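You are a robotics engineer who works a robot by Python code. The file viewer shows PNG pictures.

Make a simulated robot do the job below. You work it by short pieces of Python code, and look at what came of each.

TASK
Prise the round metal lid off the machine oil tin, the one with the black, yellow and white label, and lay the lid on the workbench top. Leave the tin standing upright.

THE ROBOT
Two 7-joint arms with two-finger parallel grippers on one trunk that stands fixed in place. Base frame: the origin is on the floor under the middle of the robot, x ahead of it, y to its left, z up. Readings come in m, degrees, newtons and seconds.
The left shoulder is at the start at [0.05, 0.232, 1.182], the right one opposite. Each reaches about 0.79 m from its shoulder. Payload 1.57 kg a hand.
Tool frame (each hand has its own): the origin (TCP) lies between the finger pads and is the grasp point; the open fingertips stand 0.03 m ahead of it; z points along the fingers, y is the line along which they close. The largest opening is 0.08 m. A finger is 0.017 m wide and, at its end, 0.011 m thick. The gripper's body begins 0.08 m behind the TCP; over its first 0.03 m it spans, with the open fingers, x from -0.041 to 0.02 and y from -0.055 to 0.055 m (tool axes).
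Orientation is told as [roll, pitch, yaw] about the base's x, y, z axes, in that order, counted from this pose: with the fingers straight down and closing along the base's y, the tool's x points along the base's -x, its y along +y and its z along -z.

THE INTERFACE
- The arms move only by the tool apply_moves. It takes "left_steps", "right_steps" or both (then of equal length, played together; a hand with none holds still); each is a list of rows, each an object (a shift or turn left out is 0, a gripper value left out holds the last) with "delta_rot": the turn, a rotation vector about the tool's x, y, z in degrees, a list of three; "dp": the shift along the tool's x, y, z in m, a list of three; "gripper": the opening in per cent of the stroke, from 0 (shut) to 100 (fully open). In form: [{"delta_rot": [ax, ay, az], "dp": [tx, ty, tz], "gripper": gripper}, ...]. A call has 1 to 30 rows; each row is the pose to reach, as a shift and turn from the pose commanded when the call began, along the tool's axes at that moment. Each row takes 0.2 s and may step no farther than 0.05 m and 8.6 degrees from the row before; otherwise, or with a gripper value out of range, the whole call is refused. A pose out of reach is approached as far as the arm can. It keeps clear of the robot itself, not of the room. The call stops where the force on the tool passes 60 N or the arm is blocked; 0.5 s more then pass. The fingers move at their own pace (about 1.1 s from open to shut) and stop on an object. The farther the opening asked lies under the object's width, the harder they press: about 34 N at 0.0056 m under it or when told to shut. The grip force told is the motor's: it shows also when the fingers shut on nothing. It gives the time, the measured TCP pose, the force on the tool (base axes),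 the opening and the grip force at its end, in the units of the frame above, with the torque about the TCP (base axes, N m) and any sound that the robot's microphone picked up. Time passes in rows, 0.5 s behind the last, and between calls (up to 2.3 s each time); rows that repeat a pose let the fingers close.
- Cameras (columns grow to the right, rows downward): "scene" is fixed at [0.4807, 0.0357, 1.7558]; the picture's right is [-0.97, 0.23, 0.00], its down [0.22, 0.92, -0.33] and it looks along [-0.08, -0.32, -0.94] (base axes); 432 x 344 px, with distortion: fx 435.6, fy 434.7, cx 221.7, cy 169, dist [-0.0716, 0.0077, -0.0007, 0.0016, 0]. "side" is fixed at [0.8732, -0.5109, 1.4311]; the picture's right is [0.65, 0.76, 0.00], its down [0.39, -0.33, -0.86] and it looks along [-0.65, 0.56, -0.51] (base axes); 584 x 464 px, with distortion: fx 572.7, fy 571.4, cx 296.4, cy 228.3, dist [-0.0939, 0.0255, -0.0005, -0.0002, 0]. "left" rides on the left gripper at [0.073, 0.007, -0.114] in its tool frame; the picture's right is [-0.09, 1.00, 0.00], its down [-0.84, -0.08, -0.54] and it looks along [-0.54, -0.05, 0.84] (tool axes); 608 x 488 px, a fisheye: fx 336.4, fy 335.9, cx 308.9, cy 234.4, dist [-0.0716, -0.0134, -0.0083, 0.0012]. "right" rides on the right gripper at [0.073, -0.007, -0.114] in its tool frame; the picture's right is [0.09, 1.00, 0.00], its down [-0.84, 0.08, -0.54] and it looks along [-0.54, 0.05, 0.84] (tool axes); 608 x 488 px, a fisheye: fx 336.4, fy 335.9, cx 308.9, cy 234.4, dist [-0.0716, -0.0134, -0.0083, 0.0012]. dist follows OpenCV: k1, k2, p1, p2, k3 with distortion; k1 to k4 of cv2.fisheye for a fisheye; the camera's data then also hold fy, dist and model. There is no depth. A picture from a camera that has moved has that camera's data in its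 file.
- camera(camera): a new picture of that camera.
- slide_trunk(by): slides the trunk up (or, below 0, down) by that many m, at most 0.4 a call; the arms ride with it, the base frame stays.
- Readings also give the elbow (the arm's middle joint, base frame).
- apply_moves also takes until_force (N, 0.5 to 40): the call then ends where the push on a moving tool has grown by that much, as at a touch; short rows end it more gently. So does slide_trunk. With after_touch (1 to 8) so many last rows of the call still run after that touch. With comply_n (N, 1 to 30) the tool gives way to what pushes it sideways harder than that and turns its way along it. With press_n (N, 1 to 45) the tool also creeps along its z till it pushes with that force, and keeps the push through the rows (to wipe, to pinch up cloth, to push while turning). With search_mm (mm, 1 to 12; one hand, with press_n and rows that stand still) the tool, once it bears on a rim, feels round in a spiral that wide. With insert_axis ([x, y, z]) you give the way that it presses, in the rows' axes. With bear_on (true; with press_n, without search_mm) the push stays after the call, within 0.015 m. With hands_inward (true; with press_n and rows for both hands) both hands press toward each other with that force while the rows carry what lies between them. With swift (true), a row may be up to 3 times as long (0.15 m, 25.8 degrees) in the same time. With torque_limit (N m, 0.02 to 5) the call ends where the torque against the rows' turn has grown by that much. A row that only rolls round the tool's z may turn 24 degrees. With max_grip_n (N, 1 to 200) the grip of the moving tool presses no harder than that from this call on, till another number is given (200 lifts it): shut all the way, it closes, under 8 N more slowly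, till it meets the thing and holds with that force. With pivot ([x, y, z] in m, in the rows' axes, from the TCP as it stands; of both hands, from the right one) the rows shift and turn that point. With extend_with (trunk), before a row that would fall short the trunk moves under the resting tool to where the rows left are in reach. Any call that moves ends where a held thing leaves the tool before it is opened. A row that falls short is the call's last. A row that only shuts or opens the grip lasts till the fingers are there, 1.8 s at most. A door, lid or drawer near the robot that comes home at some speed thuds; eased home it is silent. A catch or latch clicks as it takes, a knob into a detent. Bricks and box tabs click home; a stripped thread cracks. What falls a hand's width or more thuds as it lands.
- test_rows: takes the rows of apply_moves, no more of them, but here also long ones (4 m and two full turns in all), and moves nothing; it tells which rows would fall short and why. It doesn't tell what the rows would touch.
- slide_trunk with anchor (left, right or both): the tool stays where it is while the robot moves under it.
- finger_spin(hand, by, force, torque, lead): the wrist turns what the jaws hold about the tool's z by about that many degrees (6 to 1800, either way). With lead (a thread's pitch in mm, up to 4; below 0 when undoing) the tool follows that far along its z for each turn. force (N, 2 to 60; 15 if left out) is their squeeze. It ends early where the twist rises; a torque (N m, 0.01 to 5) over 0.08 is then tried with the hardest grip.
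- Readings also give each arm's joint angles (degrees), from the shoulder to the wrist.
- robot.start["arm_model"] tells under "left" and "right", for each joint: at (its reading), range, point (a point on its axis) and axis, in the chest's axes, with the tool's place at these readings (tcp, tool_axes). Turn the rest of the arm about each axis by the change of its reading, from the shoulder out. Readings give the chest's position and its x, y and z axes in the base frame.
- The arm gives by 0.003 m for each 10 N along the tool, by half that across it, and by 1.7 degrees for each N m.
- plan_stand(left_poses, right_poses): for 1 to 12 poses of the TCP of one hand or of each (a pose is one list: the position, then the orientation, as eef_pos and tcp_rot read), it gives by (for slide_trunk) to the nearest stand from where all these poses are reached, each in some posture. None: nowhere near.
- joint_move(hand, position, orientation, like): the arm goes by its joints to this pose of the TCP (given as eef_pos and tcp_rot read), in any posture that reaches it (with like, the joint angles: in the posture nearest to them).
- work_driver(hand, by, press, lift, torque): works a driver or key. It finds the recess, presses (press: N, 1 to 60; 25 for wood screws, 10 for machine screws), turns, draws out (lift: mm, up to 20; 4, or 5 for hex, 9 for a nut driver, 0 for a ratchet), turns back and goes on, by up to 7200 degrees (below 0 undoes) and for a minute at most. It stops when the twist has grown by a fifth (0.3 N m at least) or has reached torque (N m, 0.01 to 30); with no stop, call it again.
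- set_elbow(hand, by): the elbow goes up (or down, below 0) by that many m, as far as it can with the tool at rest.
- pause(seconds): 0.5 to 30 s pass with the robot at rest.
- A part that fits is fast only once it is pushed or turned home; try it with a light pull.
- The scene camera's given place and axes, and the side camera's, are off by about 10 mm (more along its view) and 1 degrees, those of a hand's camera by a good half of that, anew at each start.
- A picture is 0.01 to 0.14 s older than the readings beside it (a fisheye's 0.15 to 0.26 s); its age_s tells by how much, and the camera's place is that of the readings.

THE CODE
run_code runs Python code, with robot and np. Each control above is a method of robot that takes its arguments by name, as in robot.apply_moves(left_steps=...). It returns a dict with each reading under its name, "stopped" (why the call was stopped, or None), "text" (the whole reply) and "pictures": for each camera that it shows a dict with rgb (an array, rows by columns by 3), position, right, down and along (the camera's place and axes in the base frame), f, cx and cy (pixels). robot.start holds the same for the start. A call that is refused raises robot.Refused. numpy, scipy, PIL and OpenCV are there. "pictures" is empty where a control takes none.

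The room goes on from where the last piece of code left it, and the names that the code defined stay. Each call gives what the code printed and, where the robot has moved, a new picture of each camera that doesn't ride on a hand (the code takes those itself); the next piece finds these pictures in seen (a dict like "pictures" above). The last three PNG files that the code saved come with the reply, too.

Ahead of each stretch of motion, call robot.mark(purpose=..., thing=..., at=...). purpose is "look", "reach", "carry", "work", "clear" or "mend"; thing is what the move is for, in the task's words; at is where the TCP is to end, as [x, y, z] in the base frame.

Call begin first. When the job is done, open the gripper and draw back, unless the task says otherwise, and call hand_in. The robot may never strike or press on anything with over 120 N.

Request:
begin()

```text
The code runs in /workdir/runs/start0.
t: 0.0
left_eef_pos: [0.4622, 0.1044, 1.1573]
left_tcp_rot: [0.0, -0.1, 0.0]
left_wrist_force: [0.6, -0.1, -1.0]
left_wrist_torque: [-0.01, 0.03, 0.01]
left_opening: 0.0799
left_grip_force: 0.1
left_joint angles: [118.7, 23.3, -96.8, 80.0, -64.9, 99.2, -122.8]
left_elbow: [0.2962, 0.3307, 1.3126]
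right_eef_pos: [0.3754, -0.2888, 1.1957]
right_tcp_rot: [-0.1, 0.0, -0.1]
right_wrist_force: [0.4, -0.2, -0.4]
right_wrist_torque: [0.0, 0.01, 0.04]
right_opening: 0.08
right_grip_force: 0.1
right_joint angles: [122.9, 57.7, -87.9, 101.0, -65.2, 115.2, -130.6]
right_elbow: [0.1964, -0.4698, 1.2786]
trunk travel left (down, up): [-0.35, 0.093]
chest position: [-0.0004, 0.0005, 1.1824]
chest axes: [[1.0, -0.0004, 0.0], [0.0004, 1.0, 0.0], [0.0, 0.0, 1.0]]
at 0 s; pictures: scene, side
```

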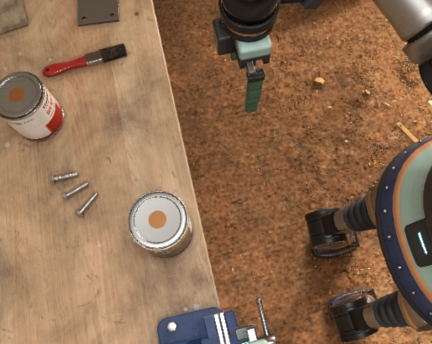

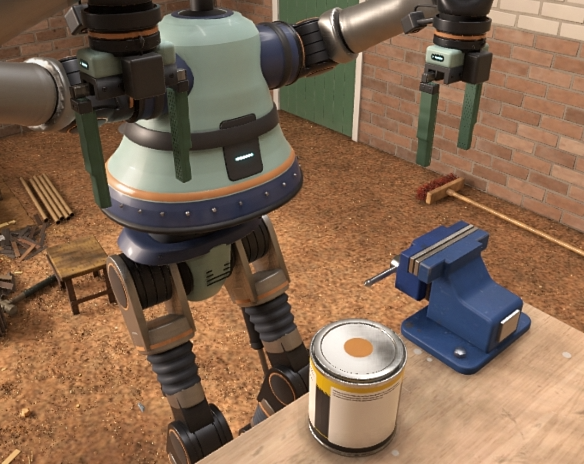

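```python
from PIL import Image
import cv2
print(robot.start.keys())
def save(p,name,s=2):
    im=Image.fromarray(p['rgb']); im=im.resize((im.width*s,im.height*s),Image.LANCZOS); im.save(name)
P={}
for c in ['scene','side','left','right']:
    r=robot.camera(camera=c); P[c]=r['pictures'][c]
    print(c,{k:v for k,v in P[c].items() if k!='rgb'})
save(P['scene'],'scene.png',3);save(P['left'],'left.png');save(P['right'],'right.png')
print(robot.start['arm_model'])
```

```text
dict_keys(['stopped', 'text', 't', 'left_eef_pos', 'left_tcp_rot', 'left_wrist_force', 'left_wrist_torque', 'left_opening', 'left_grip_force', 'left_joint angles', 'left_elbow', 'right_eef_pos', 'right_tcp_rot', 'right_wrist_force', 'right_wrist_torque', 'right_opening', 'right_grip_force', 'right_joint angles', 'right_elbow', 'trunk travel left (down, up)', 'chest position', 'chest axes', 'pictures', 'arm_model'])
scene {'position': array([0.4807, 0.0357, 1.7558]), 'right': array([-0.973 ,  0.2307,  0.    ]), 'down': array([ 0.2177,  0.918 , -0.3314]), 'along': array([-0.0765, -0.3225, -0.9435]), 'f': 435.6, 'cx': 221.7, 'cy': 169.0, 'fy': 434.7, 'dist': array([-0.0716,  0.0077, -0.0007,  0.0016,  0.    ]), 'model': 'radial', 'age_s': 0.051}
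side {'position': array([ 0.8732, -0.5109,  1.4311]), 'right': array([0.6483, 0.7614, 0.    ]), 'down': array([ 0.3884, -0.3308, -0.8601]), 'along': array([-0.6548,  0.5576, -0.5102]), 'f': 572.7, 'cx': 296.4, 'cy': 228.3, 'fy': 571.4, 'dist': array([-0.0939,  0.0255, -0.0005, -0.0002,  0.    ]), 'model': 'radial', 'age_s': 0.036}
left {'position': array([0.3907, 0.112 , 1.2702]), 'right': array([0.0908, 0.9959, 0.    ]), 'down': array([ 0.8371, -0.0763,  0.5417]), 'along': array([ 0.5395, -0.0491, -0.8405]), 'f': 336.4, 'cx': 308.9, 'cy': 234.4, 'fy': 335.9, 'dist': array([-0.0716, -0.0134, -0.0083,  0.0012]), 'model': 'fisheye', 'age_s': 0.248}
right {'position': array([ 0.302 , -0.2956,  1.3099]), 'right': array([-0.0912,  0.9958,  0.0011]), 'down': array([0.8366, 0.0759, 0.5424]), 'along': array([ 0.5401,  0.0504, -0.8401]), 'f': 336.4, 'cx': 308.9, 'cy': 234.4, 'fy': 335.9, 'dist': array([-0.0716, -0.0134, -0.0083,  0.0012]), 'model': 'fisheye', 'age_s': 0.224}
{'left': {'at': [118.71, 23.33, -96.84, 80.0, -64.86, 99.15, -122.81], 'range': [[-66.0, 170.0], [-23.0, 147.0], [-147.0, 147.0], [2.0, 144.0], [-164.0, 164.0], [-115.0, 115.0], [-172.0, 172.0]], 'point': [[0.05, 0.1677, 0.0], [0.05, 0.2321, 0.0], [0.1212, 0.2671, 0.039], [0.2952, 0.3305, 0.1316], [0.3585, 0.2658, 0.1546], [0.4624, 0.1051, 0.1855], [0.4624, 0.1051, 0.1305]], 'axis': [[0.0, -1.0, 0.0], [-0.4804, 0.0, 0.877], [-0.8053, -0.396, -0.4412], [0.4356, 0.1094, -0.8934], [-0.5358, 0.8291, -0.1597], [0.8399, 0.5428, 0.0005], [-0.0008, 0.0003, 1.0]], 'slides': [False, False, False, False, False, False, False], 'tcp': [0.4625, 0.1051, -0.0245], 'tool_axes': [[-1.0, -0.0011, -0.0008], [-0.0011, 1.0, -0.0003], [0.0008, -0.0003, -1.0]]}, 'right': {'at': [122.94, 57.68, -87.88, 101.03, -65.22, 115.16, -130.6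], 'range': [[-66.0, 170.0], [-23.0, 147.0], [-147.0, 147.0], [2.0, 144.0], [-164.0, 164.0], [-115.0, 115.0], [-172.0, 172.0]], 'point': [[0.05, -0.1677, 0.0], [0.05, -0.2321, 0.0], [0.0896, -0.3068, 0.0257], [0.1959, -0.4703, 0.0954], [0.2612, -0.4223, 0.1418], [0.3755, -0.2893, 0.2243], [0.3755, -0.2893, 0.1693]], 'axis': [[0.0, -1.0, 0.0], [0.5438, 0.0, -0.8392], [0.4487, -0.8451, 0.2907], [-0.5697, -0.0198, 0.8216], [0.5901, 0.686, 0.4256], [-0.7582, 0.6521, 0.0001], [0.0002, 0.0005, -1.0]], 'slides': [False, False, False, False, False, False, False], 'tcp': [0.3756, -0.2892, 0.0143], 'tool_axes': [[-1.0, 0.0016, -0.0002], [0.0016, 1.0, 0.0005], [0.0002, 0.0005, -1.0]]}}
at 0 s; pictures: scene.png, left.png, right.png
```

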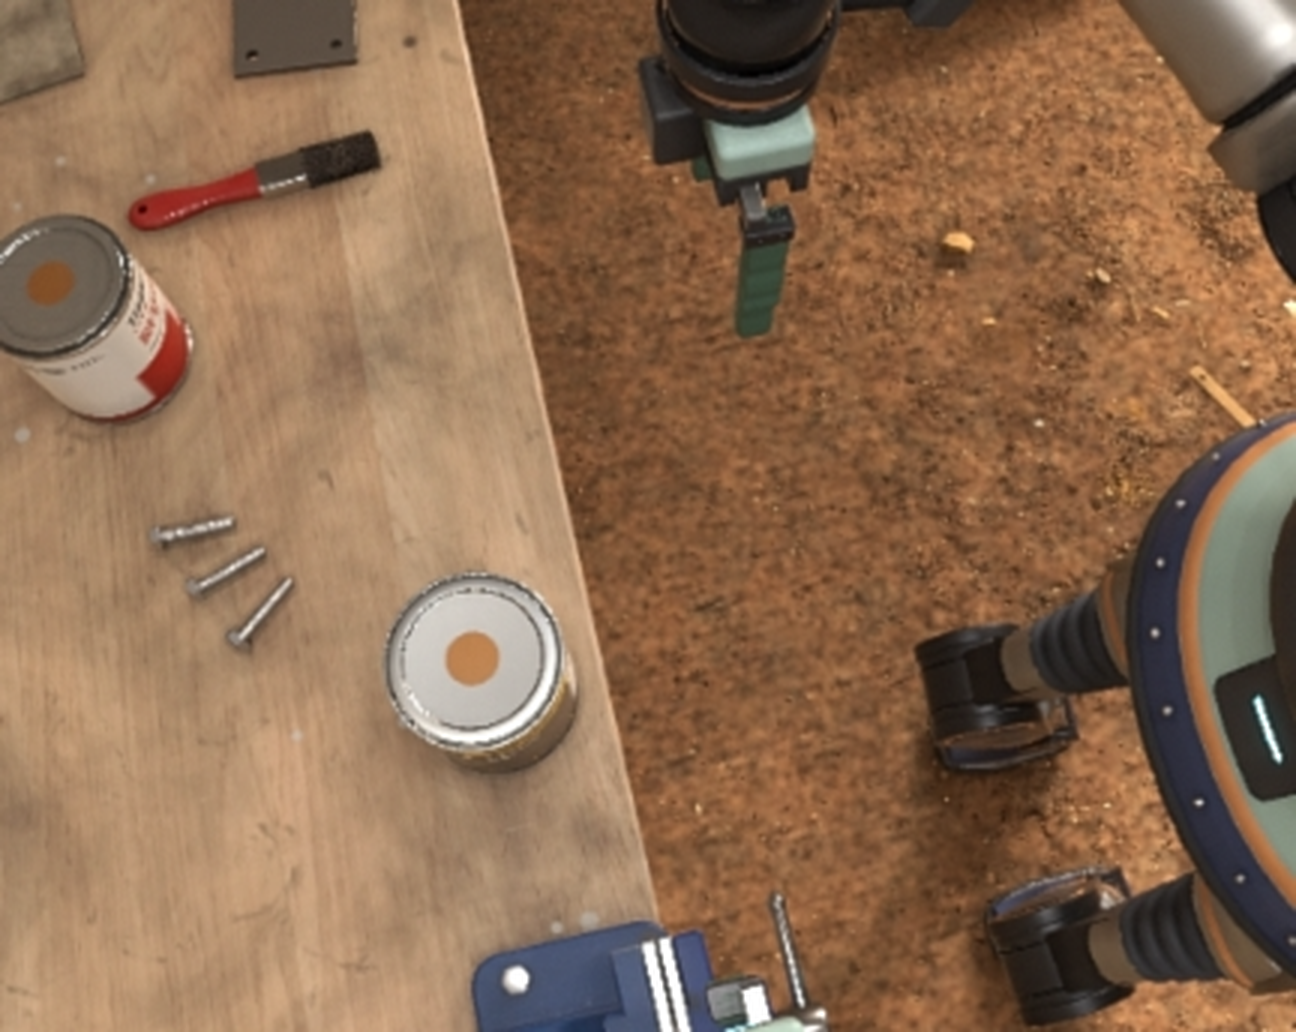

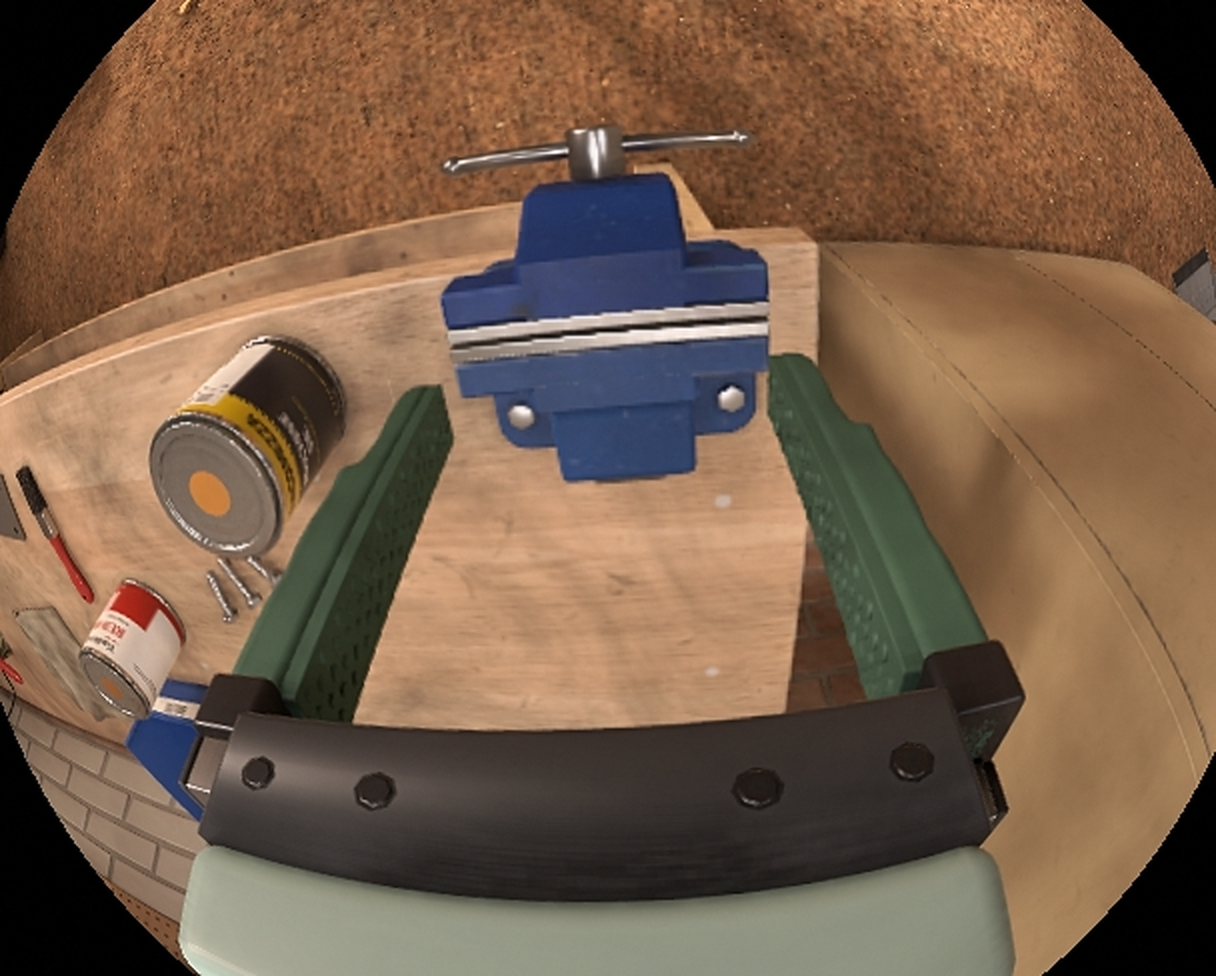

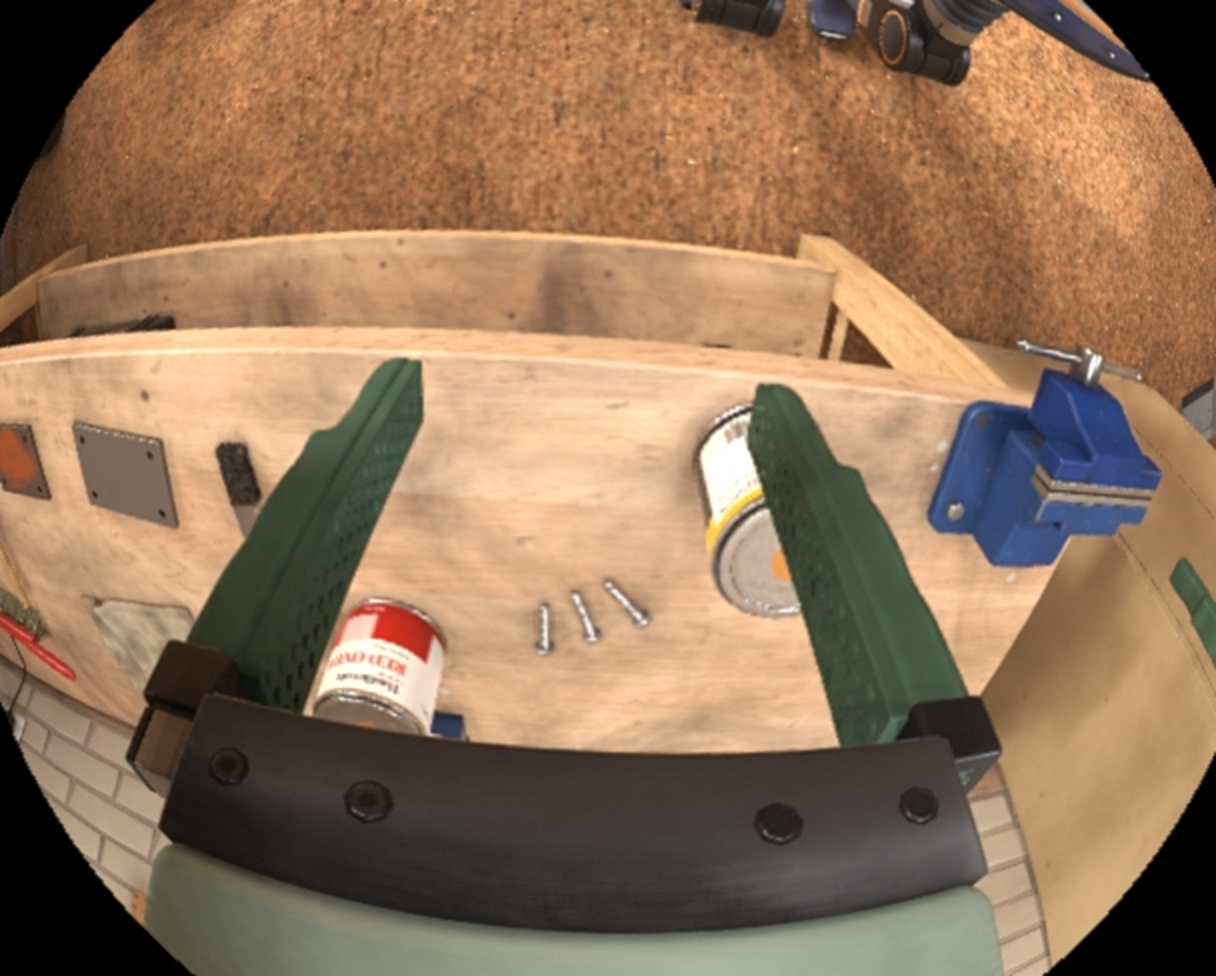

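```python
def crop(p,box,name,s=6):
    im=Image.fromarray(p['rgb']).crop(box); im=im.resize((im.width*s,im.height*s),Image.BICUBIC); im.save(name)
crop(P['side'],(290,305,430,464),'a.png',7)
crop(P['left'],(0,150,200,400),'b.png',5)
crop(P['right'],(0,150,200,400),'c.png',5)
```

```text
at 0 s; pictures: a.png, b.png, c.png
```

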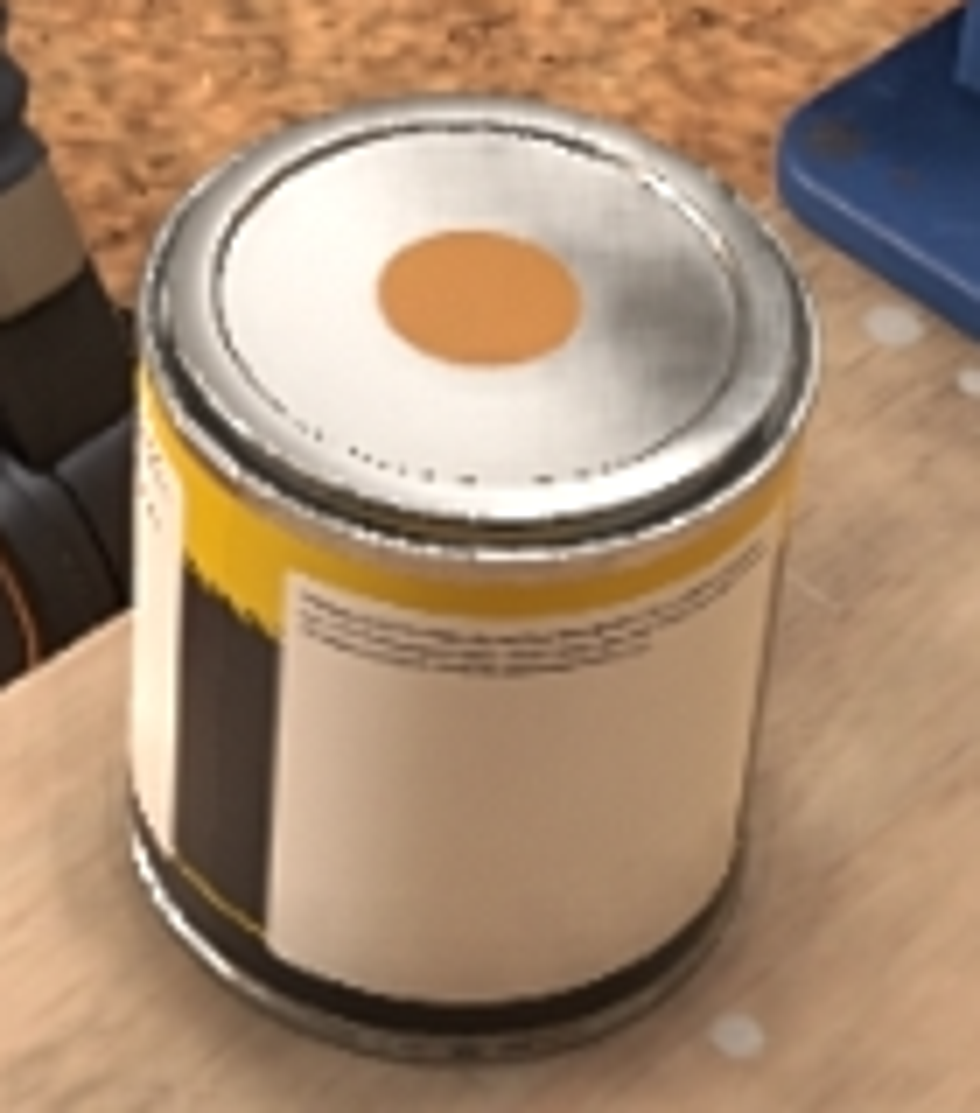

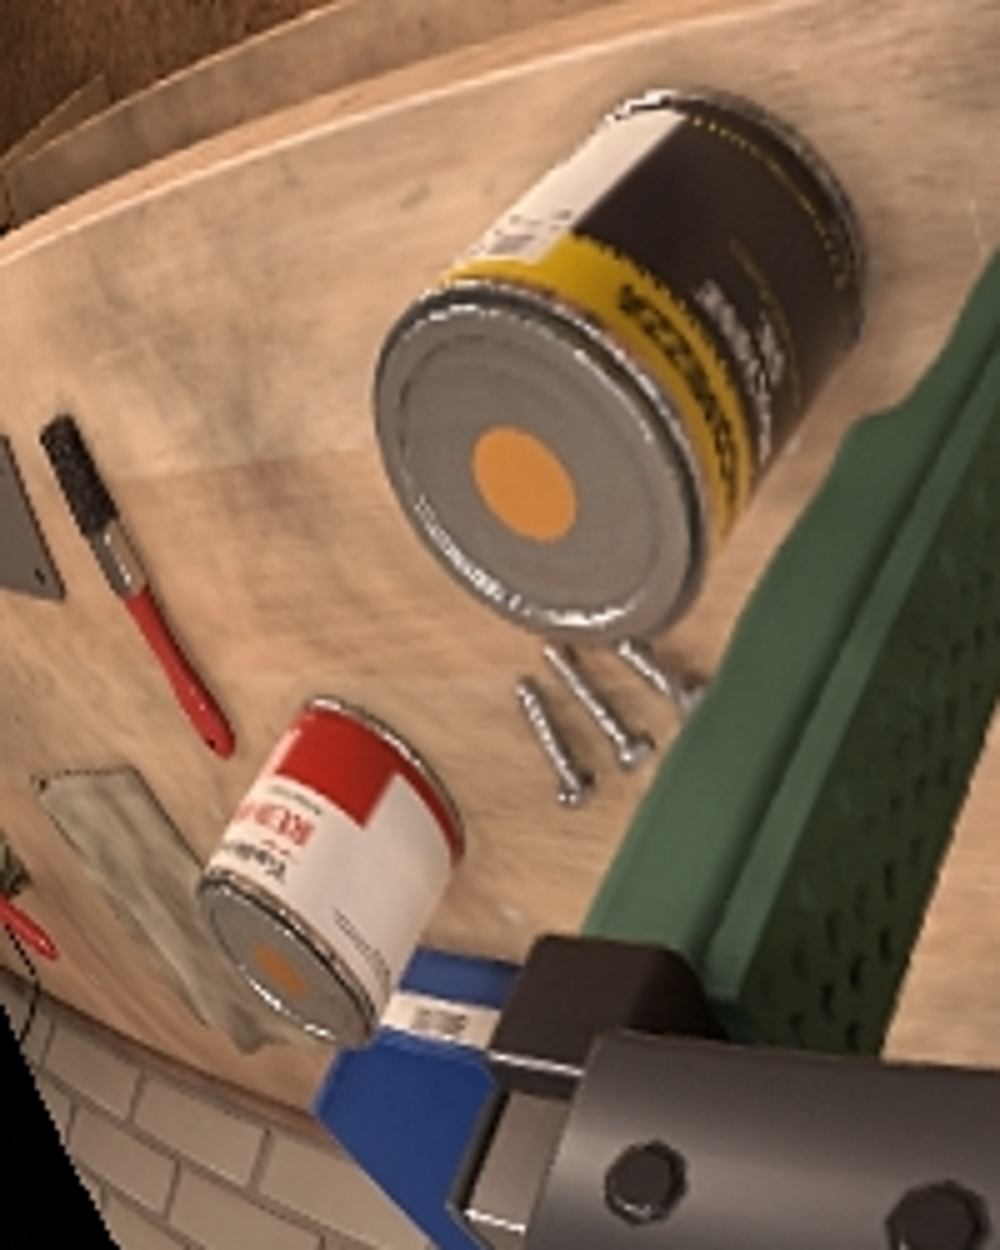

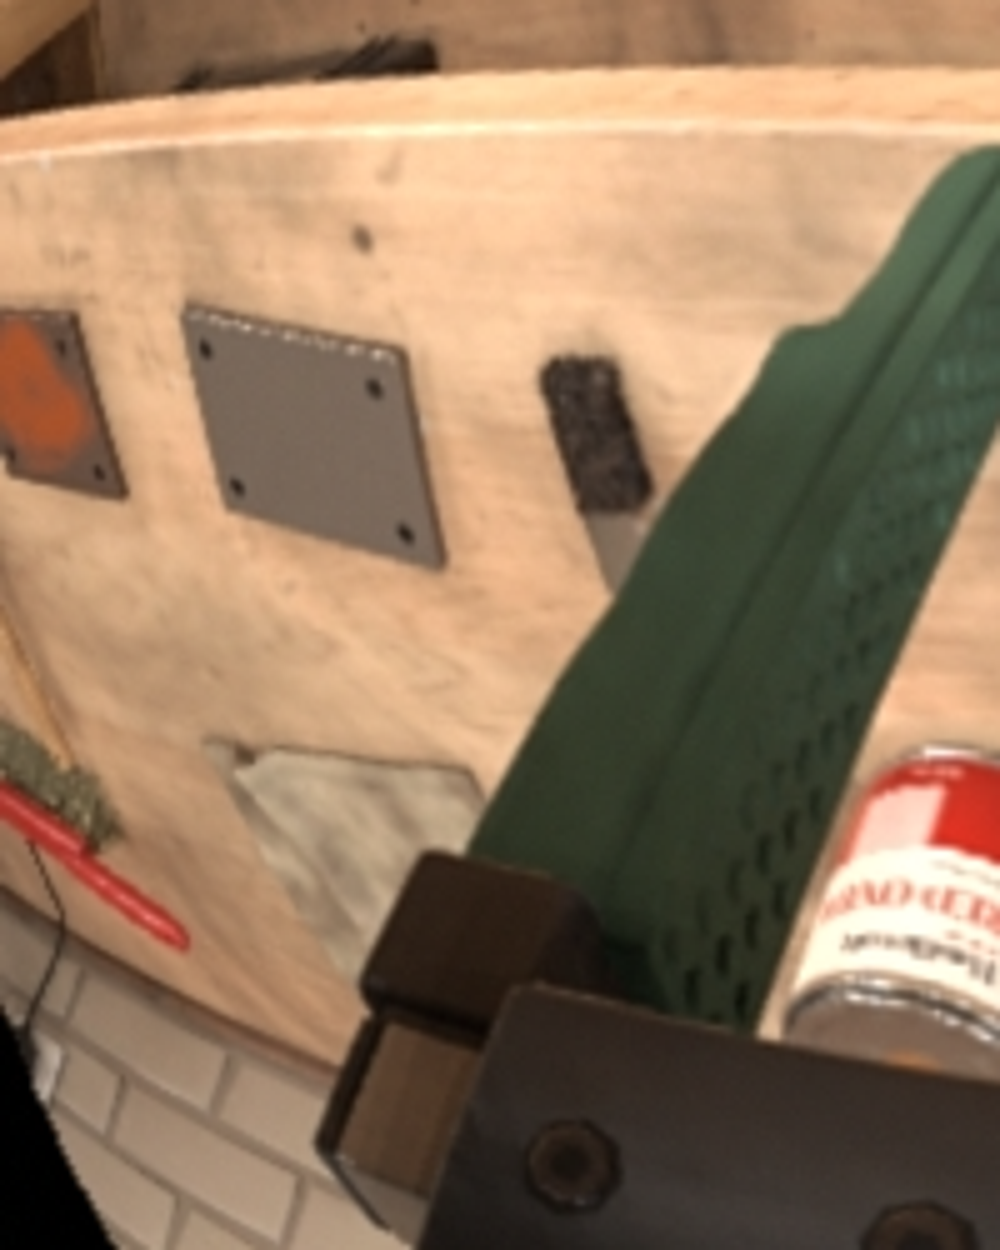

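```python
from scipy.spatial.transform import Rotation as Rot
from scipy.optimize import least_squares
def K(p): return np.array([[p['f'],0,p['cx']],[0,p['fy'],p['cy']],[0,0,1.]])
def Rc(p):
    M=np.array([p['right'],p['down'],p['along']]).T
    u,s,vt=np.linalg.svd(M); return u@vt
def ray(p,uv):
    uv=np.array(uv,float).reshape(-1,1,2)
    if p['model']=='fisheye': n=cv2.fisheye.undistortPoints(uv,K(p),np.array(p['dist'],float))
    else: n=cv2.undistortPoints(uv,K(p),np.array(p['dist'],float))
    n=n.reshape(-1,2); d=np.c_[n,np.ones(len(n))]@Rc(p).T
    d/=np.linalg.norm(d,axis=1)[:,None]
    return d[0] if len(d)==1 else d
def proj(p,X):
    X=np.array(X,float).reshape(-1,3); c=(X-p['position'])@Rc(p)
    if p['model']=='fisheye':
        r=np.hypot(c[:,0],c[:,1]); th=np.arctan2(r,c[:,2]); k=p['dist']
        td=th*(1+k[0]*th**2+k[1]*th**4+k[2]*th**6+k[3]*th**8)
        s=td/np.maximum(r,1e-9)
        u=np.c_[p['f']*c[:,0]*s+p['cx'],p['fy']*c[:,1]*s+p['cy']]
    else:
        u,_=cv2.projectPoints(c.reshape(-1,1,3),np.zeros(3),np.zeros(3),K(p),np.array(p['dist'],float)); u=u.reshape(-1,2)
    return u
def tri(obs):
    A=np.zeros((3,3));b=np.zeros(3)
    for p,uv in obs:
        d=ray(p,uv);M=np.eye(3)-np.outer(d,d);A+=M;b+=M@p['position']
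    X=np.linalg.solve(A,b)
    return X,[np.round(proj(p,X)[0]-uv,1) for p,uv in obs]
def onz(p,uv,z):
    d=ray(p,uv); return p['position']+d*(z-p['position'][2])/d[2]
def c2(x,y,box,s): return ((x+.5)/s-.5+box[0],(y+.5)/s-.5+box[1])
dot={'scene':c2(472,659,(0,0),3),'side':c2(480,297,(290,305),7),'left':c2(525,484,(0,150),5)}
print(tri([(P[c],dot[c]) for c in dot]))
for a,b in [('scene','side'),('scene','left'),('side','left')]: print(a,b,tri([(P[c],dot[c]) for c in (a,b)]))
# bolts heads
print(tri([(P['scene'],c2(160,537,(0,0),3)),(P['left'],c2(570,793,(0,150),5)),(P['right'],c2(543,648,(0,0),2))]))
print(tri([(P['scene'],c2(516,979,(0,0),3)),(P['left'],c2(521,416,(0,0),2)),(P['right'],c2(955,511,(0,0),2)),(P['side'],(460,352))]))
print(tri([(P['scene'],c2(47,283,(0,0),3)),(P['left'],c2(278,968,(0,150),5))]))
print(tri([(P['scene'],c2(335,44,(0,0),3)),(P['right'],c2(374,387,(0,150),5))]))
```

```text
(array([ 0.55728753, -0.15248078,  0.99703384]), [array([-1.7,  3.3]), array([-0. ,  0.8]), array([-4.4, -2.2])])
scene side (array([ 0.55544222, -0.15512589,  0.99928059]), [array([-1.1,  1.3]), array([-2.8, -0.6])])
scene left (array([ 0.55863115, -0.15464593,  0.99306044]), [array([-2.3,  2.8]), array([-3.8, -3. ])])
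side left (array([ 0.5588248 , -0.14932706,  0.99645352]), [array([3. , 0.6]), array([-2. , -1.6])])
(array([ 0.77269086, -0.31925599,  0.88651989]), [array([-3.7,  2.4]), array([-4. , -0.8]), array([ 1.8, -2.6])])
(array([0.58142415, 0.02669521, 0.89619608]), [array([-3.3,  2.1]), array([-4.6, -2. ]), array([ 2.9, -1.2]), array([-0.6,  1.1])])
(array([ 0.7964848 , -0.47805106,  0.98471148]), [array([-2.6,  2.7]), array([-2.5, -1.9])])
(array([ 0.57818578, -0.68699004,  0.9156655 ]), [array([0.1, 1.5]), array([-1.5,  0.3])])
at 0 s; pictures: none, as the robot has not moved
```

```python
def topview(p,z,xr,yr,res=0.0015):
    xs=np.arange(xr[1],xr[0],-res); ys=np.arange(yr[1],yr[0],-res)
    X,Y=np.meshgrid(xs,ys,indexing='ij')
    W=np.c_[X.ravel(),Y.ravel(),np.full(X.size,z)]
    u=proj(p,W).reshape(X.shape+(2,)).astype(np.float32)
    return cv2.remap(p['rgb'],u[...,0],u[...,1],cv2.INTER_CUBIC)
for c in ['left','right']:
    Image.fromarray(topview(P[c],0.88,(0.35,1.3),(-1.5,0.4),0.0013)).save(c+'_top.png')
for uv in [(140,1030),]: pass
print(onz(P['scene'],c2(387,665,(0,0),3),0.995),onz(P['scene'],c2(566,660,(0,0),3),0.995))
print(onz(P['side'],c2(143,310,(290,305),7),0.995),onz(P['side'],c2(820,330,(290,305),7),0.995))
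d=ray(P['side'],c2(470,1062,(290,305),7)); 
for z in [0.86,0.87,0.88,0.89]: print(z,np.linalg.norm((onz(P['side'],c2(450,1062,(290,305),7),z))[:2]-[0.557,-0.152]))
```

```text
[ 0.60357876 -0.16610284  0.995     ] [ 0.4990123  -0.14477101  0.995     ]
[ 0.52239784 -0.19245525  0.995     ] [ 0.59539841 -0.11486869  0.995     ]
0.86 0.03921974217345039
0.87 0.04684885636340328
0.88 0.054496550672691886
0.89 0.06215596716437892
at 0 s; pictures: left_top.png, right_top.png
```

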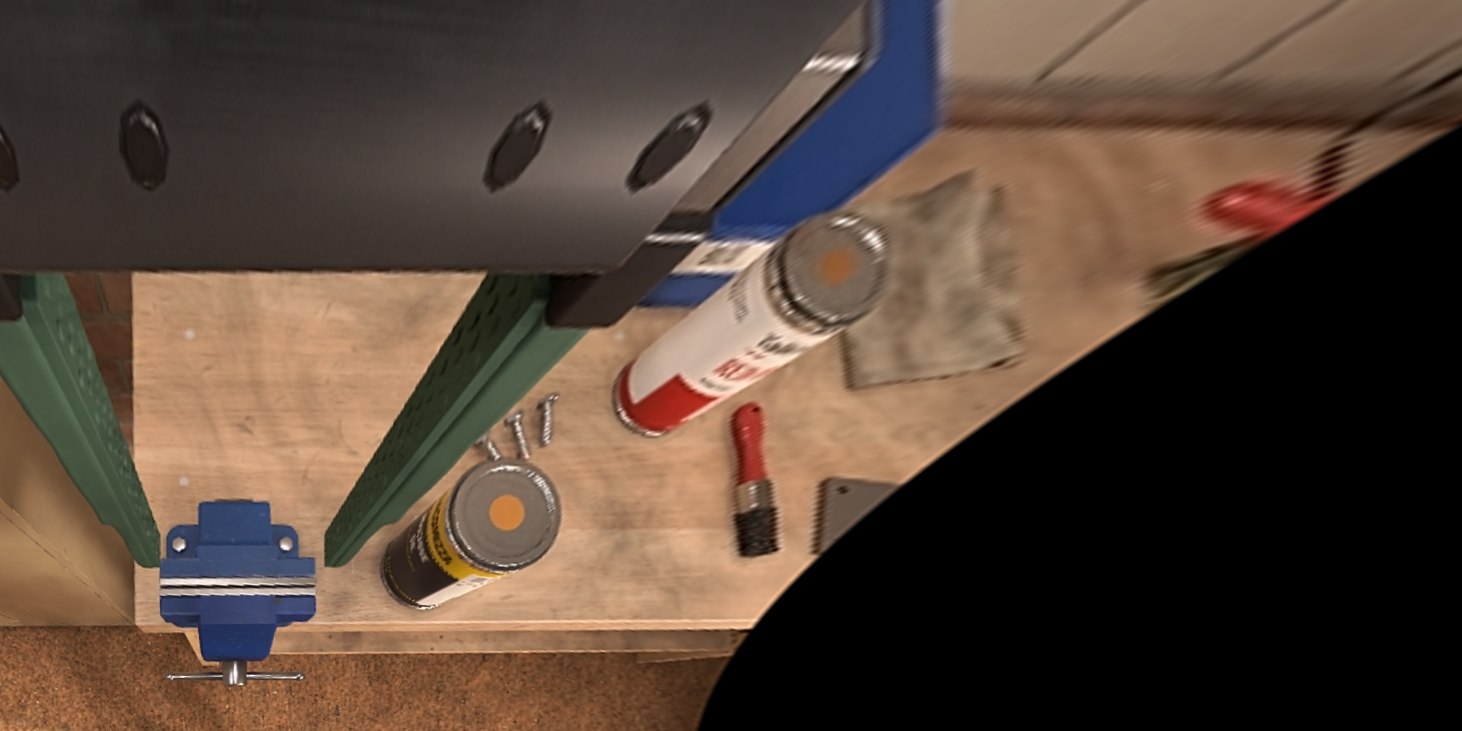

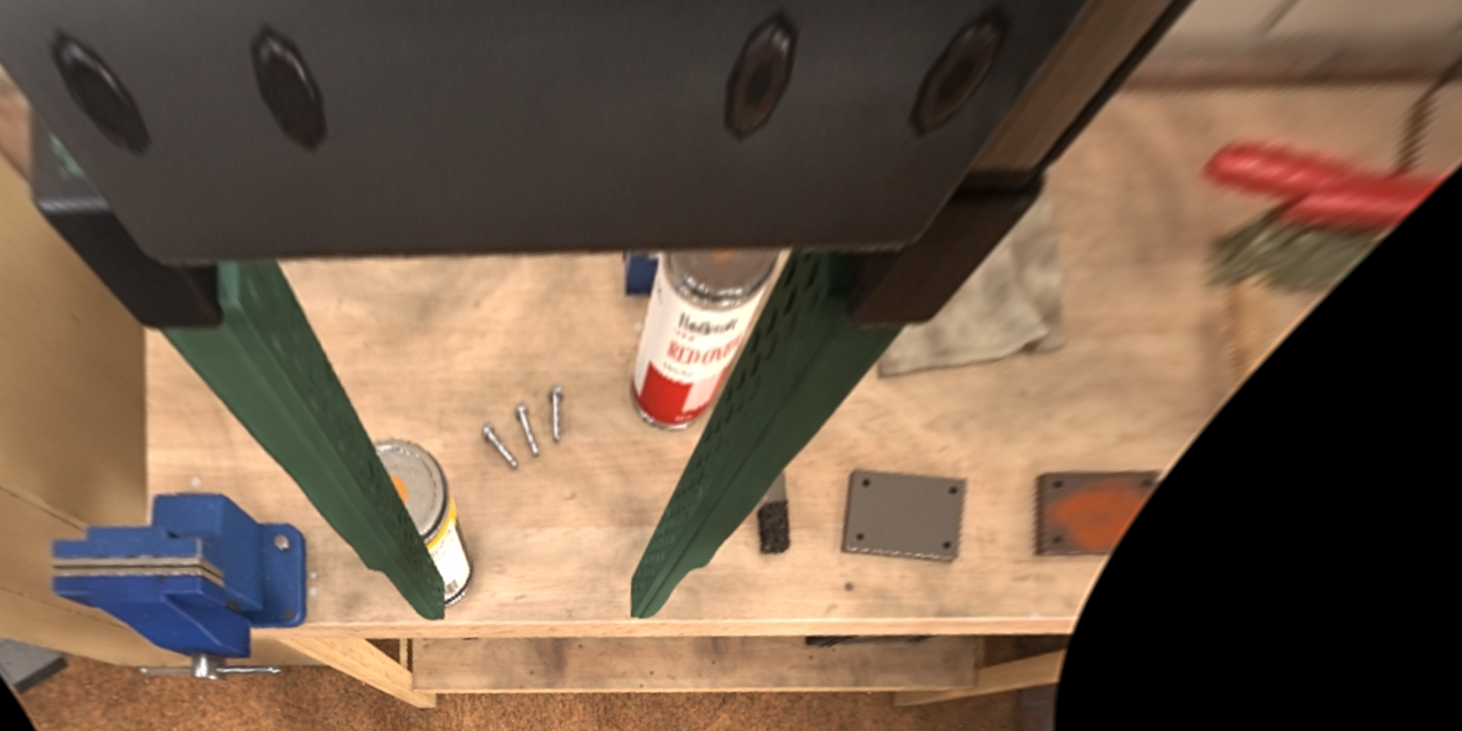

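```python
R0=np.diag([-1.,1,-1])
def rpy2R(r): return Rot.from_euler('xyz',r,degrees=True).as_matrix()@R0
def R2rpy(R): return Rot.from_matrix(R@R0).as_euler('xyz',degrees=True)
def ori(head,tilt,roll=0):
    # heading (deg, from +x) in which the fingers lean, tilt from straight down, roll about tool z (0: camera beneath/behind)
    return Rot.from_euler('z',head,degrees=True).as_matrix()@Rot.from_euler('y',-tilt,degrees=True).as_matrix()@R0@Rot.from_euler('z',roll,degrees=True).as_matrix()
last=robot.start
def meas(h,r=None):
    r=r or last
    return np.array(r[h+'_eef_pos'],float),rpy2R(r[h+'_tcp_rot'])
cmd={h:meas(h) for h in ['left','right']}
def row(base,p,R,g=None):
    p0,R0_=base
    d={'dp':[float(v) for v in R0_.T@(np.array(p)-p0)],'delta_rot':[float(v) for v in Rot.from_matrix(R0_.T@R).as_rotvec(degrees=True)]}
    if g is not None: d['gripper']=float(g)
    return d
def interp(a,b,t):
    return a[0]+(b[0]-a[0])*t, a[1]@Rot.from_rotvec(Rot.from_matrix(a[1].T@b[1]).as_rotvec()*t).as_matrix()
def ease(n):
    t=np.arange(1,n+1)/n; return 0.5*t+0.5*(3*t**2-2*t**3)
# arm model
AM=robot.start['arm_model']
def fk(h,q,chest=np.array([0,0,1.1824])):
    m=AM[h]; T=np.eye(4); pts=[]
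    for i in range(7):
        a=np.array(m['axis'][i]);a/=np.linalg.norm(a);pt=np.array(m['point'][i])
        pts.append(T[:3,:3]@pt+T[:3,3]+chest)
        Ri=Rot.from_rotvec(a*np.radians(q[i]-m['at'][i])).as_matrix()
        Ti=np.eye(4);Ti[:3,:3]=Ri;Ti[:3,3]=pt-Ri@pt;T=T@Ti
    return T[:3,:3]@np.array(m['tcp'])+T[:3,3]+chest,T[:3,:3]@np.array(m['tool_axes']).T,pts
def ik(h,p,R,q0,chest=np.array([0,0,1.1824])):
    rg=np.array(AM[h]['range']);q0=np.clip(q0,rg[:,0]+1,rg[:,1]-1)
    def f(q):
        pp,RR,_=fk(h,q,chest); return np.r_[(pp-p)*1000,Rot.from_matrix(RR.T@R).as_rotvec(degrees=True)*3,(q-q0)*0.01]
    s=least_squares(f,q0,bounds=(rg[:,0],rg[:,1])); return s.x,np.linalg.norm(s.fun[:6])
C=np.array([0.557,-0.152,0.997])
for head in [45,60,75,90]:
  for tilt in [45,60,75]:
    R=ori(head,tilt); u=np.array([np.cos(np.radians(head)),np.sin(np.radians(head)),0])
    p=C-u*0.06-R[:,2]*0.03
    q=np.array(AM['right']['at'])
    for t in np.linspace(0.1,1,10):
        pp,RR=interp(cmd['right'],(p,R),t); q,e=ik('right',pp,RR,q)
    print(head,tilt,np.round(q),round(e,1),robot.test_rows(right_steps=[row(cmd['right'],p,R)])['text'][:200])
```

```text
45 45 [ 121.   63. -131.  115.  -90.   28. -172.] 8.9 right hand would fall short: row 1 (row 1: joint 7 at its end (1 is at the shoulder); short by 0.02 m and 6.0 degrees; another posture of the arm reaches the last pose; with extend_with the robot look
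45 60 [ 126.   66. -147.  117.  -96.    3. -172.] 5.2 right hand would fall short: row 1 (row 1: joint 7 at its end (1 is at the shoulder); short by 0.03 m and 9.0 degrees; another posture of the arm reaches the last pose; with extend_with the robot look
45 75 [ 111.   71. -141.  114. -107.  -16. -171.] 0.0 every row is in reach
60 45 [ 130.   56. -147.  115.  -95.   15. -172.] 50.4 right hand would fall short: row 1 (row 1: joint 7 at its end (1 is at the shoulder); short by 0.091 m and 29.0 degrees; another posture of the arm reaches the last pose; with extend_with the robot lo
60 60 [ 120.   60. -147.   98. -164.  -29. -110.] 14.4 right hand would fall short: row 1 (row 1: joint 7 at its end (1 is at the shoulder); short by 0.094 m and 33.0 degrees; another posture of the arm reaches the last pose; with extend_with the robot lo
60 75 [ 107.   65. -136.   96. -155.  -35. -124.] 0.0 right hand would fall short: row 1 (row 1: joint 7 at its end (1 is at the shoulder); short by 0.105 m and 40.0 degrees; another posture of the arm reaches the last pose; with extend_with the robot lo
75 45 [ 127.   54. -147.  112. -105.   10. -172.] 88.8 right hand would fall short: row 1 (row 1: joint 7 at its end (1 is at the shoulder); short by 0.127 m and 44.0 degrees; another posture of the arm reaches the last pose; with extend_with the robot lo
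75 60 [ 113.   48. -147.   75. -164.  -55. -111.] 10.3 right hand would fall short: row 1 (row 1: joint 7 at its end (1 is at the shoulder); short by 0.133 m and 49.0 degrees; another posture of the arm reaches the last pose; with extend_with the robot lo
75 75 [ 103.   52. -139.   72. -157.  -61. -120.] 0.0 right hand would fall short: row 1 (row 1: joint 7 at its end (1 is at the shoulder); short by 0.138 m and 56.0 degrees; another posture of the arm reaches the last pose; with extend_with the robot lo
90 45 [  87.   18. -147.    2. -164. -107. -104.] 36.3 right hand would fall short: row 1 (row 1: joint 7 at its end (1 is at the shoulder); short by 0.15 m and 57.0 degrees; another posture of the arm reaches the last pose; with extend_with the robot loo
90 60 [ 104.   35. -147.   49. -164.  -80. -113.] 0.0 right hand would fall short: row 1 (row 1: joint 7 at its end (1 is at the shoulder); short by 0.153 m and 60.0 degrees; another posture of the arm reaches the last pose; with extend_with the robot lo
90 75 [  90.   35. -136.   36. -157.  -91. -116.] 0.0 right hand would fall short: row 1 (row 1: joint 7 at its end (1 is at the shoulder); short by 0.16 m and 67.0 degrees; another posture of the arm reaches the last pose; with extend_with the robot loo
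at 0 s; pictures: scene, side
```

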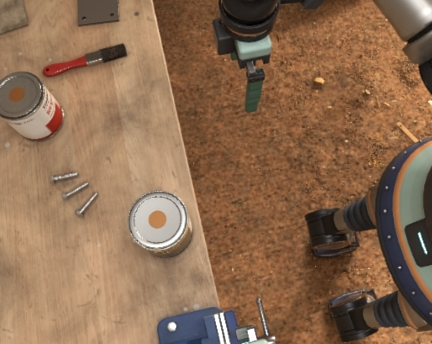

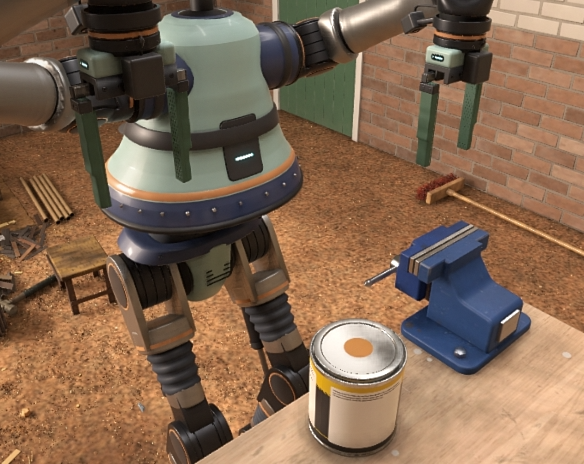

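```python
rng=np.random.default_rng(0)
def best_ik(h,p,R,chest=np.array([0,0,1.1824]),n=14):
    rg=np.array(AM[h]['range']);mid=rg.mean(1);half=(rg[:,1]-rg[:,0])/2;out=[]
    for k in range(n):
        q0=mid+half*rng.uniform(-.8,.8,7)
        def f(q):
            pp,RR,_=fk(h,q,chest); return np.r_[(pp-p)*1000,Rot.from_matrix(RR.T@R).as_rotvec(degrees=True)*3,((q-mid)/half)**3*1.0]
        s=least_squares(f,q0,bounds=(rg[:,0],rg[:,1]),max_nfev=40)
        if np.linalg.norm(s.fun[:6])<2:
            if not any(np.abs(s.x-o).max()<25 for o in out): out.append(s.x)
    return out
import time
t0=time.time()
for h,head in [('right',90),('right',60),('left',-90),('left',-50)]:
  for roll in [0,180]:
    R=ori(head,60,roll); u=np.array([np.cos(np.radians(head)),np.sin(np.radians(head)),0])
    p=C-u*0.06-R[:,2]*0.03
    print(h,head,roll)
    for q in best_ik(h,p,R,n=6): print('   ',np.round(q),np.round(fk(h,q)[2][3],2))
print(time.time()-t0)
```

```text
right 90 0
    [ 81.  44. -86.  49. -33.  83.  87.] [ 0.27 -0.42  1.15]
    [ 99.   3. 132.  49.  97. 108.  48.] [ 0.34 -0.26  1.22]
    [  98.    2.  128.   49.  -79. -110. -132.] [ 0.34 -0.26  1.21]
    [ 104.   35. -147.   49. -164.  -80. -113.] [ 0.29 -0.39  1.23]
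right 90 180
    [ 69.  41. -57.  49. -55.  90. -86.] [ 0.27 -0.41  1.11]
    [ 66.  40. -49.  49. 120. -92.  95.] [ 0.27 -0.41  1.1 ]
    [ 83.  44. -90.  49. -30.  82. -94.] [ 0.27 -0.42  1.15]
right 60 0
    [ 37.  60. -33.  99. -73.  54. 135.] [ 0.16 -0.48  1.07]
    [ 27.  39.  -4.  99.  86. -77. -43.] [ 0.17 -0.42  0.99]
    [120.  -7. 143.  99. 103.  88.  36.] [ 0.31 -0.21  1.31]
right 60 180
    [ 61.  69. -66.  99. -56.  41. -53.] [ 0.16 -0.5   1.13]
    [ 28.  46. -12.  99. -88.  69. -42.] [ 0.17 -0.44  1.01]
    [114. -13. 134.  99. -70. -96.  38.] [ 0.32 -0.18  1.29]
    [ 28.  46. -11.  99.  92. -70. 138.] [ 0.17 -0.44  1.01]
left -90 0
    [ 79.  16. -83.  59. -48.  53. 113.] [0.33 0.29 1.13]
    [ 66.  11. -54.  59. -77.  66. 120.] [0.32 0.27 1.07]
left -90 180
    [ 66.  11. -55.  59. 104. -65. 120.] [0.32 0.27 1.08]
    [  96.   13. -118.   59.   -4.   45.  -88.] [0.34 0.28 1.2 ]
left -50 0
    [ 62.  21. -71. 105.  36. -51.  34.] [0.3  0.32 1.06]
    [  81.   24.  -92.  105. -145.   40. -125.] [0.32 0.33 1.14]
    [ 125.   -2. -145.  105.  164.   27.  -22.] [0.3  0.21 1.34]
left -50 180
    [ 125.   -2. -145.  105.  164.   26.  158.] [0.3  0.21 1.34]
    [ 27. -10. -27. 105.  21. -75. 167.] [0.2  0.17 0.93]
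    [  95.   21. -108.  105.   30.  -33. -106.] [0.33 0.32 1.2 ]
    [  60.   20.  -68.  105. -144.   52.   32.] [0.3  0.32 1.05]
13.463528394699097
at 0 s; pictures: none, as the robot has not moved
```

```python
print('vise handle end',tri([(P['scene'],c2(778,900,(0,0),3)),(P['left'],c2(450,166,(0,0),2)),(P['right'],c2(1023,346,(0,0),2)),(P['side'],(367,283))]))
print('vise jaw',tri([(P['left'],c2(452,345,(0,0),2)),(P['right'],c2(1038,478,(0,0),2)),(P['side'],(414,260))]))
def hv(head): return np.array([np.cos(np.radians(head)),np.sin(np.radians(head)),0])
def path(a,b,n): return [interp(a,b,t) for t in ease(n)]
def go(L=None,Rr=None,gl=None,gr=None,test=False,**kw):
    global last
    args={}
    for h,ps,g in (('left',L,gl),('right',Rr,gr)):
        if ps is None: continue
        gs=g if isinstance(g,(list,np.ndarray)) else [g]*len(ps)
        args[h+'_steps']=[row(cmd[h],p,R,gg) for (p,R),gg in zip(ps,gs)]
    if test: return robot.test_rows(**args)['text']
    r=robot.apply_moves(**args,**kw); last=r
    for h,ps in (('left',L),('right',Rr)):
        if ps is not None: cmd[h]=(np.array(ps[-1][0]),ps[-1][1]) if not r['stopped'] else meas(h,r)
    print(r['text']); return r
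Rl=ori(-40,75); u=hv(-40)
camp=C-u*0.142; camp[2]=1.003
pl=camp-Rl@np.array([0.073,0.007,-0.114]); print(pl)
L=path(cmd['left'],(pl,Rl),14)
print(go(L,test=True))
for p,R in L: print(np.round(p+R@[0,0.05,0.03],3),np.round(p+R@[0.073,0.007,-0.114],3))
```

```text
vise handle end (array([0.41406674, 0.01713937, 0.92231855]), [array([-4.4,  1.7]), array([-4.2, -2.7]), array([ 3.8, -1.8]), array([-0.8,  1.7])])
vise jaw (array([0.49099032, 0.02310046, 0.99355727]), [array([-4.7, -3.1]), array([5.4, 3.3]), array([-0.2,  6.1])])
[ 0.54254906 -0.14901207  1.04400721]
left hand would fall short: row 13, 14 (row 13: joint 5 at its end (1 is at the shoulder); short by 0.007 m and 2.0 degrees; another posture of the arm reaches the last pose; with extend_with the robot looks for a place from which the rows are in reach)
[0.469 0.143 1.122] [0.387 0.105 1.262]
[0.477 0.128 1.114] [0.384 0.096 1.25 ]
[0.487 0.109 1.106] [0.382 0.086 1.234]
[0.498 0.088 1.097] [0.381 0.074 1.215]
[0.51  0.065 1.088] [0.381 0.061 1.194]
[0.523 0.041 1.079] [0.383 0.047 1.17 ]
[0.536 0.015 1.071] [0.387 0.033 1.145]
[ 0.548 -0.01   1.064] [0.393 0.018 1.12 ]
[ 0.559 -0.035  1.057] [0.401 0.003 1.095]
[ 0.57  -0.059  1.051] [ 0.411 -0.012  1.071]
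[ 0.579 -0.081  1.046] [ 0.421 -0.027  1.049]
[ 0.586 -0.101  1.042] [ 0.431 -0.04   1.03 ]
[ 0.592 -0.117  1.039] [ 0.441 -0.052  1.015]
[ 0.597 -0.129  1.036] [ 0.448 -0.061  1.003]
at 0 s; pictures: scene, side
```

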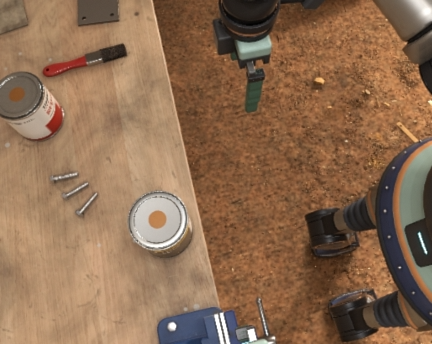

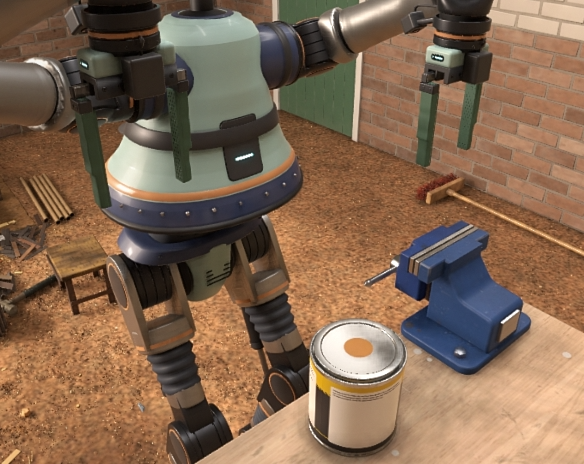

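```python
for head,tilt in [(-50,75),(-55,75),(-45,70),(-50,70),(-50,65),(-60,70)]:
    Rl=ori(head,tilt); u=hv(head)
    camp=C-u*0.142; camp[2]=1.005
    pl=camp-Rl@np.array([0.073,0.007,-0.114])
    L=path(cmd['left'],(pl,Rl),14)
    print(head,tilt,np.round(pl,3),np.round(camp,3),go(L,test=True)[:150])
```

```text
-50 75 [ 0.543 -0.147  1.046] [ 0.466 -0.043  1.005] every row is in reach
-55 75 [ 0.544 -0.145  1.046] [ 0.476 -0.036  1.005] every row is in reach
-45 70 [ 0.545 -0.15   1.035] [ 0.457 -0.052  1.005] every row is in reach
-50 70 [ 0.545 -0.149  1.035] [ 0.466 -0.043  1.005] every row is in reach
-50 65 [ 0.547 -0.151  1.023] [ 0.466 -0.043  1.005] every row is in reach
-60 70 [ 0.546 -0.147  1.035] [ 0.486 -0.029  1.005] every row is in reach
at 0 s; pictures: scene, side
```

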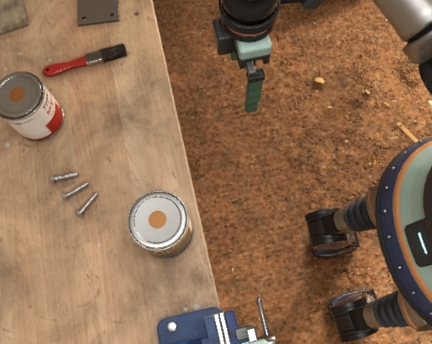

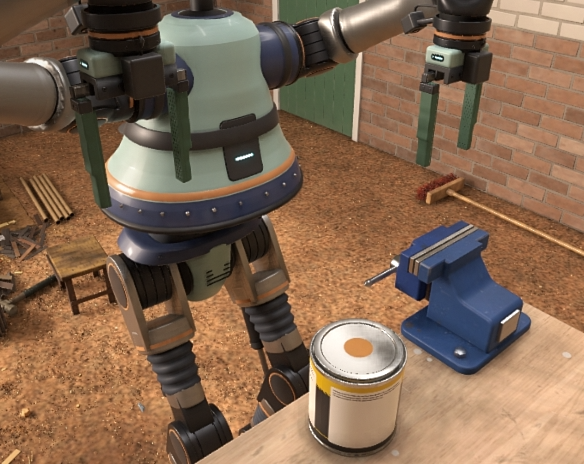

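```python
head,tilt=-45,70
Rl=ori(head,tilt); u=hv(head)
camp=C-u*0.142; camp[2]=1.003
pl=camp-Rl@np.array([0.073,0.007,-0.114])
L=path(cmd['left'],(pl,Rl),13)
robot.mark(purpose='look',thing="the lip of the machine oil tin's lid",at=[float(v) for v in pl])
r=go(L)
def cam(c):
    return robot.camera(camera=c)['pictures'][c]
Q1=cam('left'); save(Q1,'left.png',2)
print({k:v for k,v in Q1.items() if k!='rgb'})
```

```text
t: 3.2
left_eef_pos: [0.5459, -0.1506, 1.0329]
left_tcp_rot: [-0.2, -70.0, -44.8]
left_wrist_force: [0.1, 0.3, -0.5]
left_wrist_torque: [0.0, -0.01, 0.01]
left_opening: 0.0799
left_grip_force: 0.1
left_joint angles: [84.6, 10.1, -98.1, 90.0, -163.7, 36.1, -102.3]
left_elbow: [0.3426, 0.2681, 1.1519]
right_eef_pos: [0.3753, -0.2888, 1.1958]
right_tcp_rot: [-0.1, 0.0, -0.1]
right_wrist_force: [-0.1, 0.3, -1.5]
right_wrist_torque: [-0.02, 0.01, 0.0]
right_opening: 0.08
right_grip_force: 0.0
right_joint angles: [123.0, 57.7, -87.8, 101.0, -65.2, 115.3, -130.6]
right_elbow: [0.1964, -0.4698, 1.2786]
left joints allow a turn about the tool's z of: [70.0, -140.0]
trunk travel left (down, up): [-0.35, 0.093]
chest position: [-0.0005, 0.0006, 1.1819]
chest axes: [[1.0, 0.0, 0.0001], [0.0, 1.0, -0.0001], [-0.0001, 0.0001, 1.0]]
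{'position': array([ 0.4571, -0.0515,  1.0026]), 'right': array([0.7272, 0.6814, 0.0833]), 'down': array([-0.2109,  0.1061,  0.9718]), 'along': array([ 0.6532, -0.7242,  0.2209]), 'f': 336.4, 'cx': 308.9, 'cy': 234.4, 'fy': 335.9, 'dist': array([-0.0716, -0.0134, -0.0083,  0.0012]), 'model': 'fisheye', 'age_s': 0.253}
at 3 s; pictures: scene, side, left.png
```

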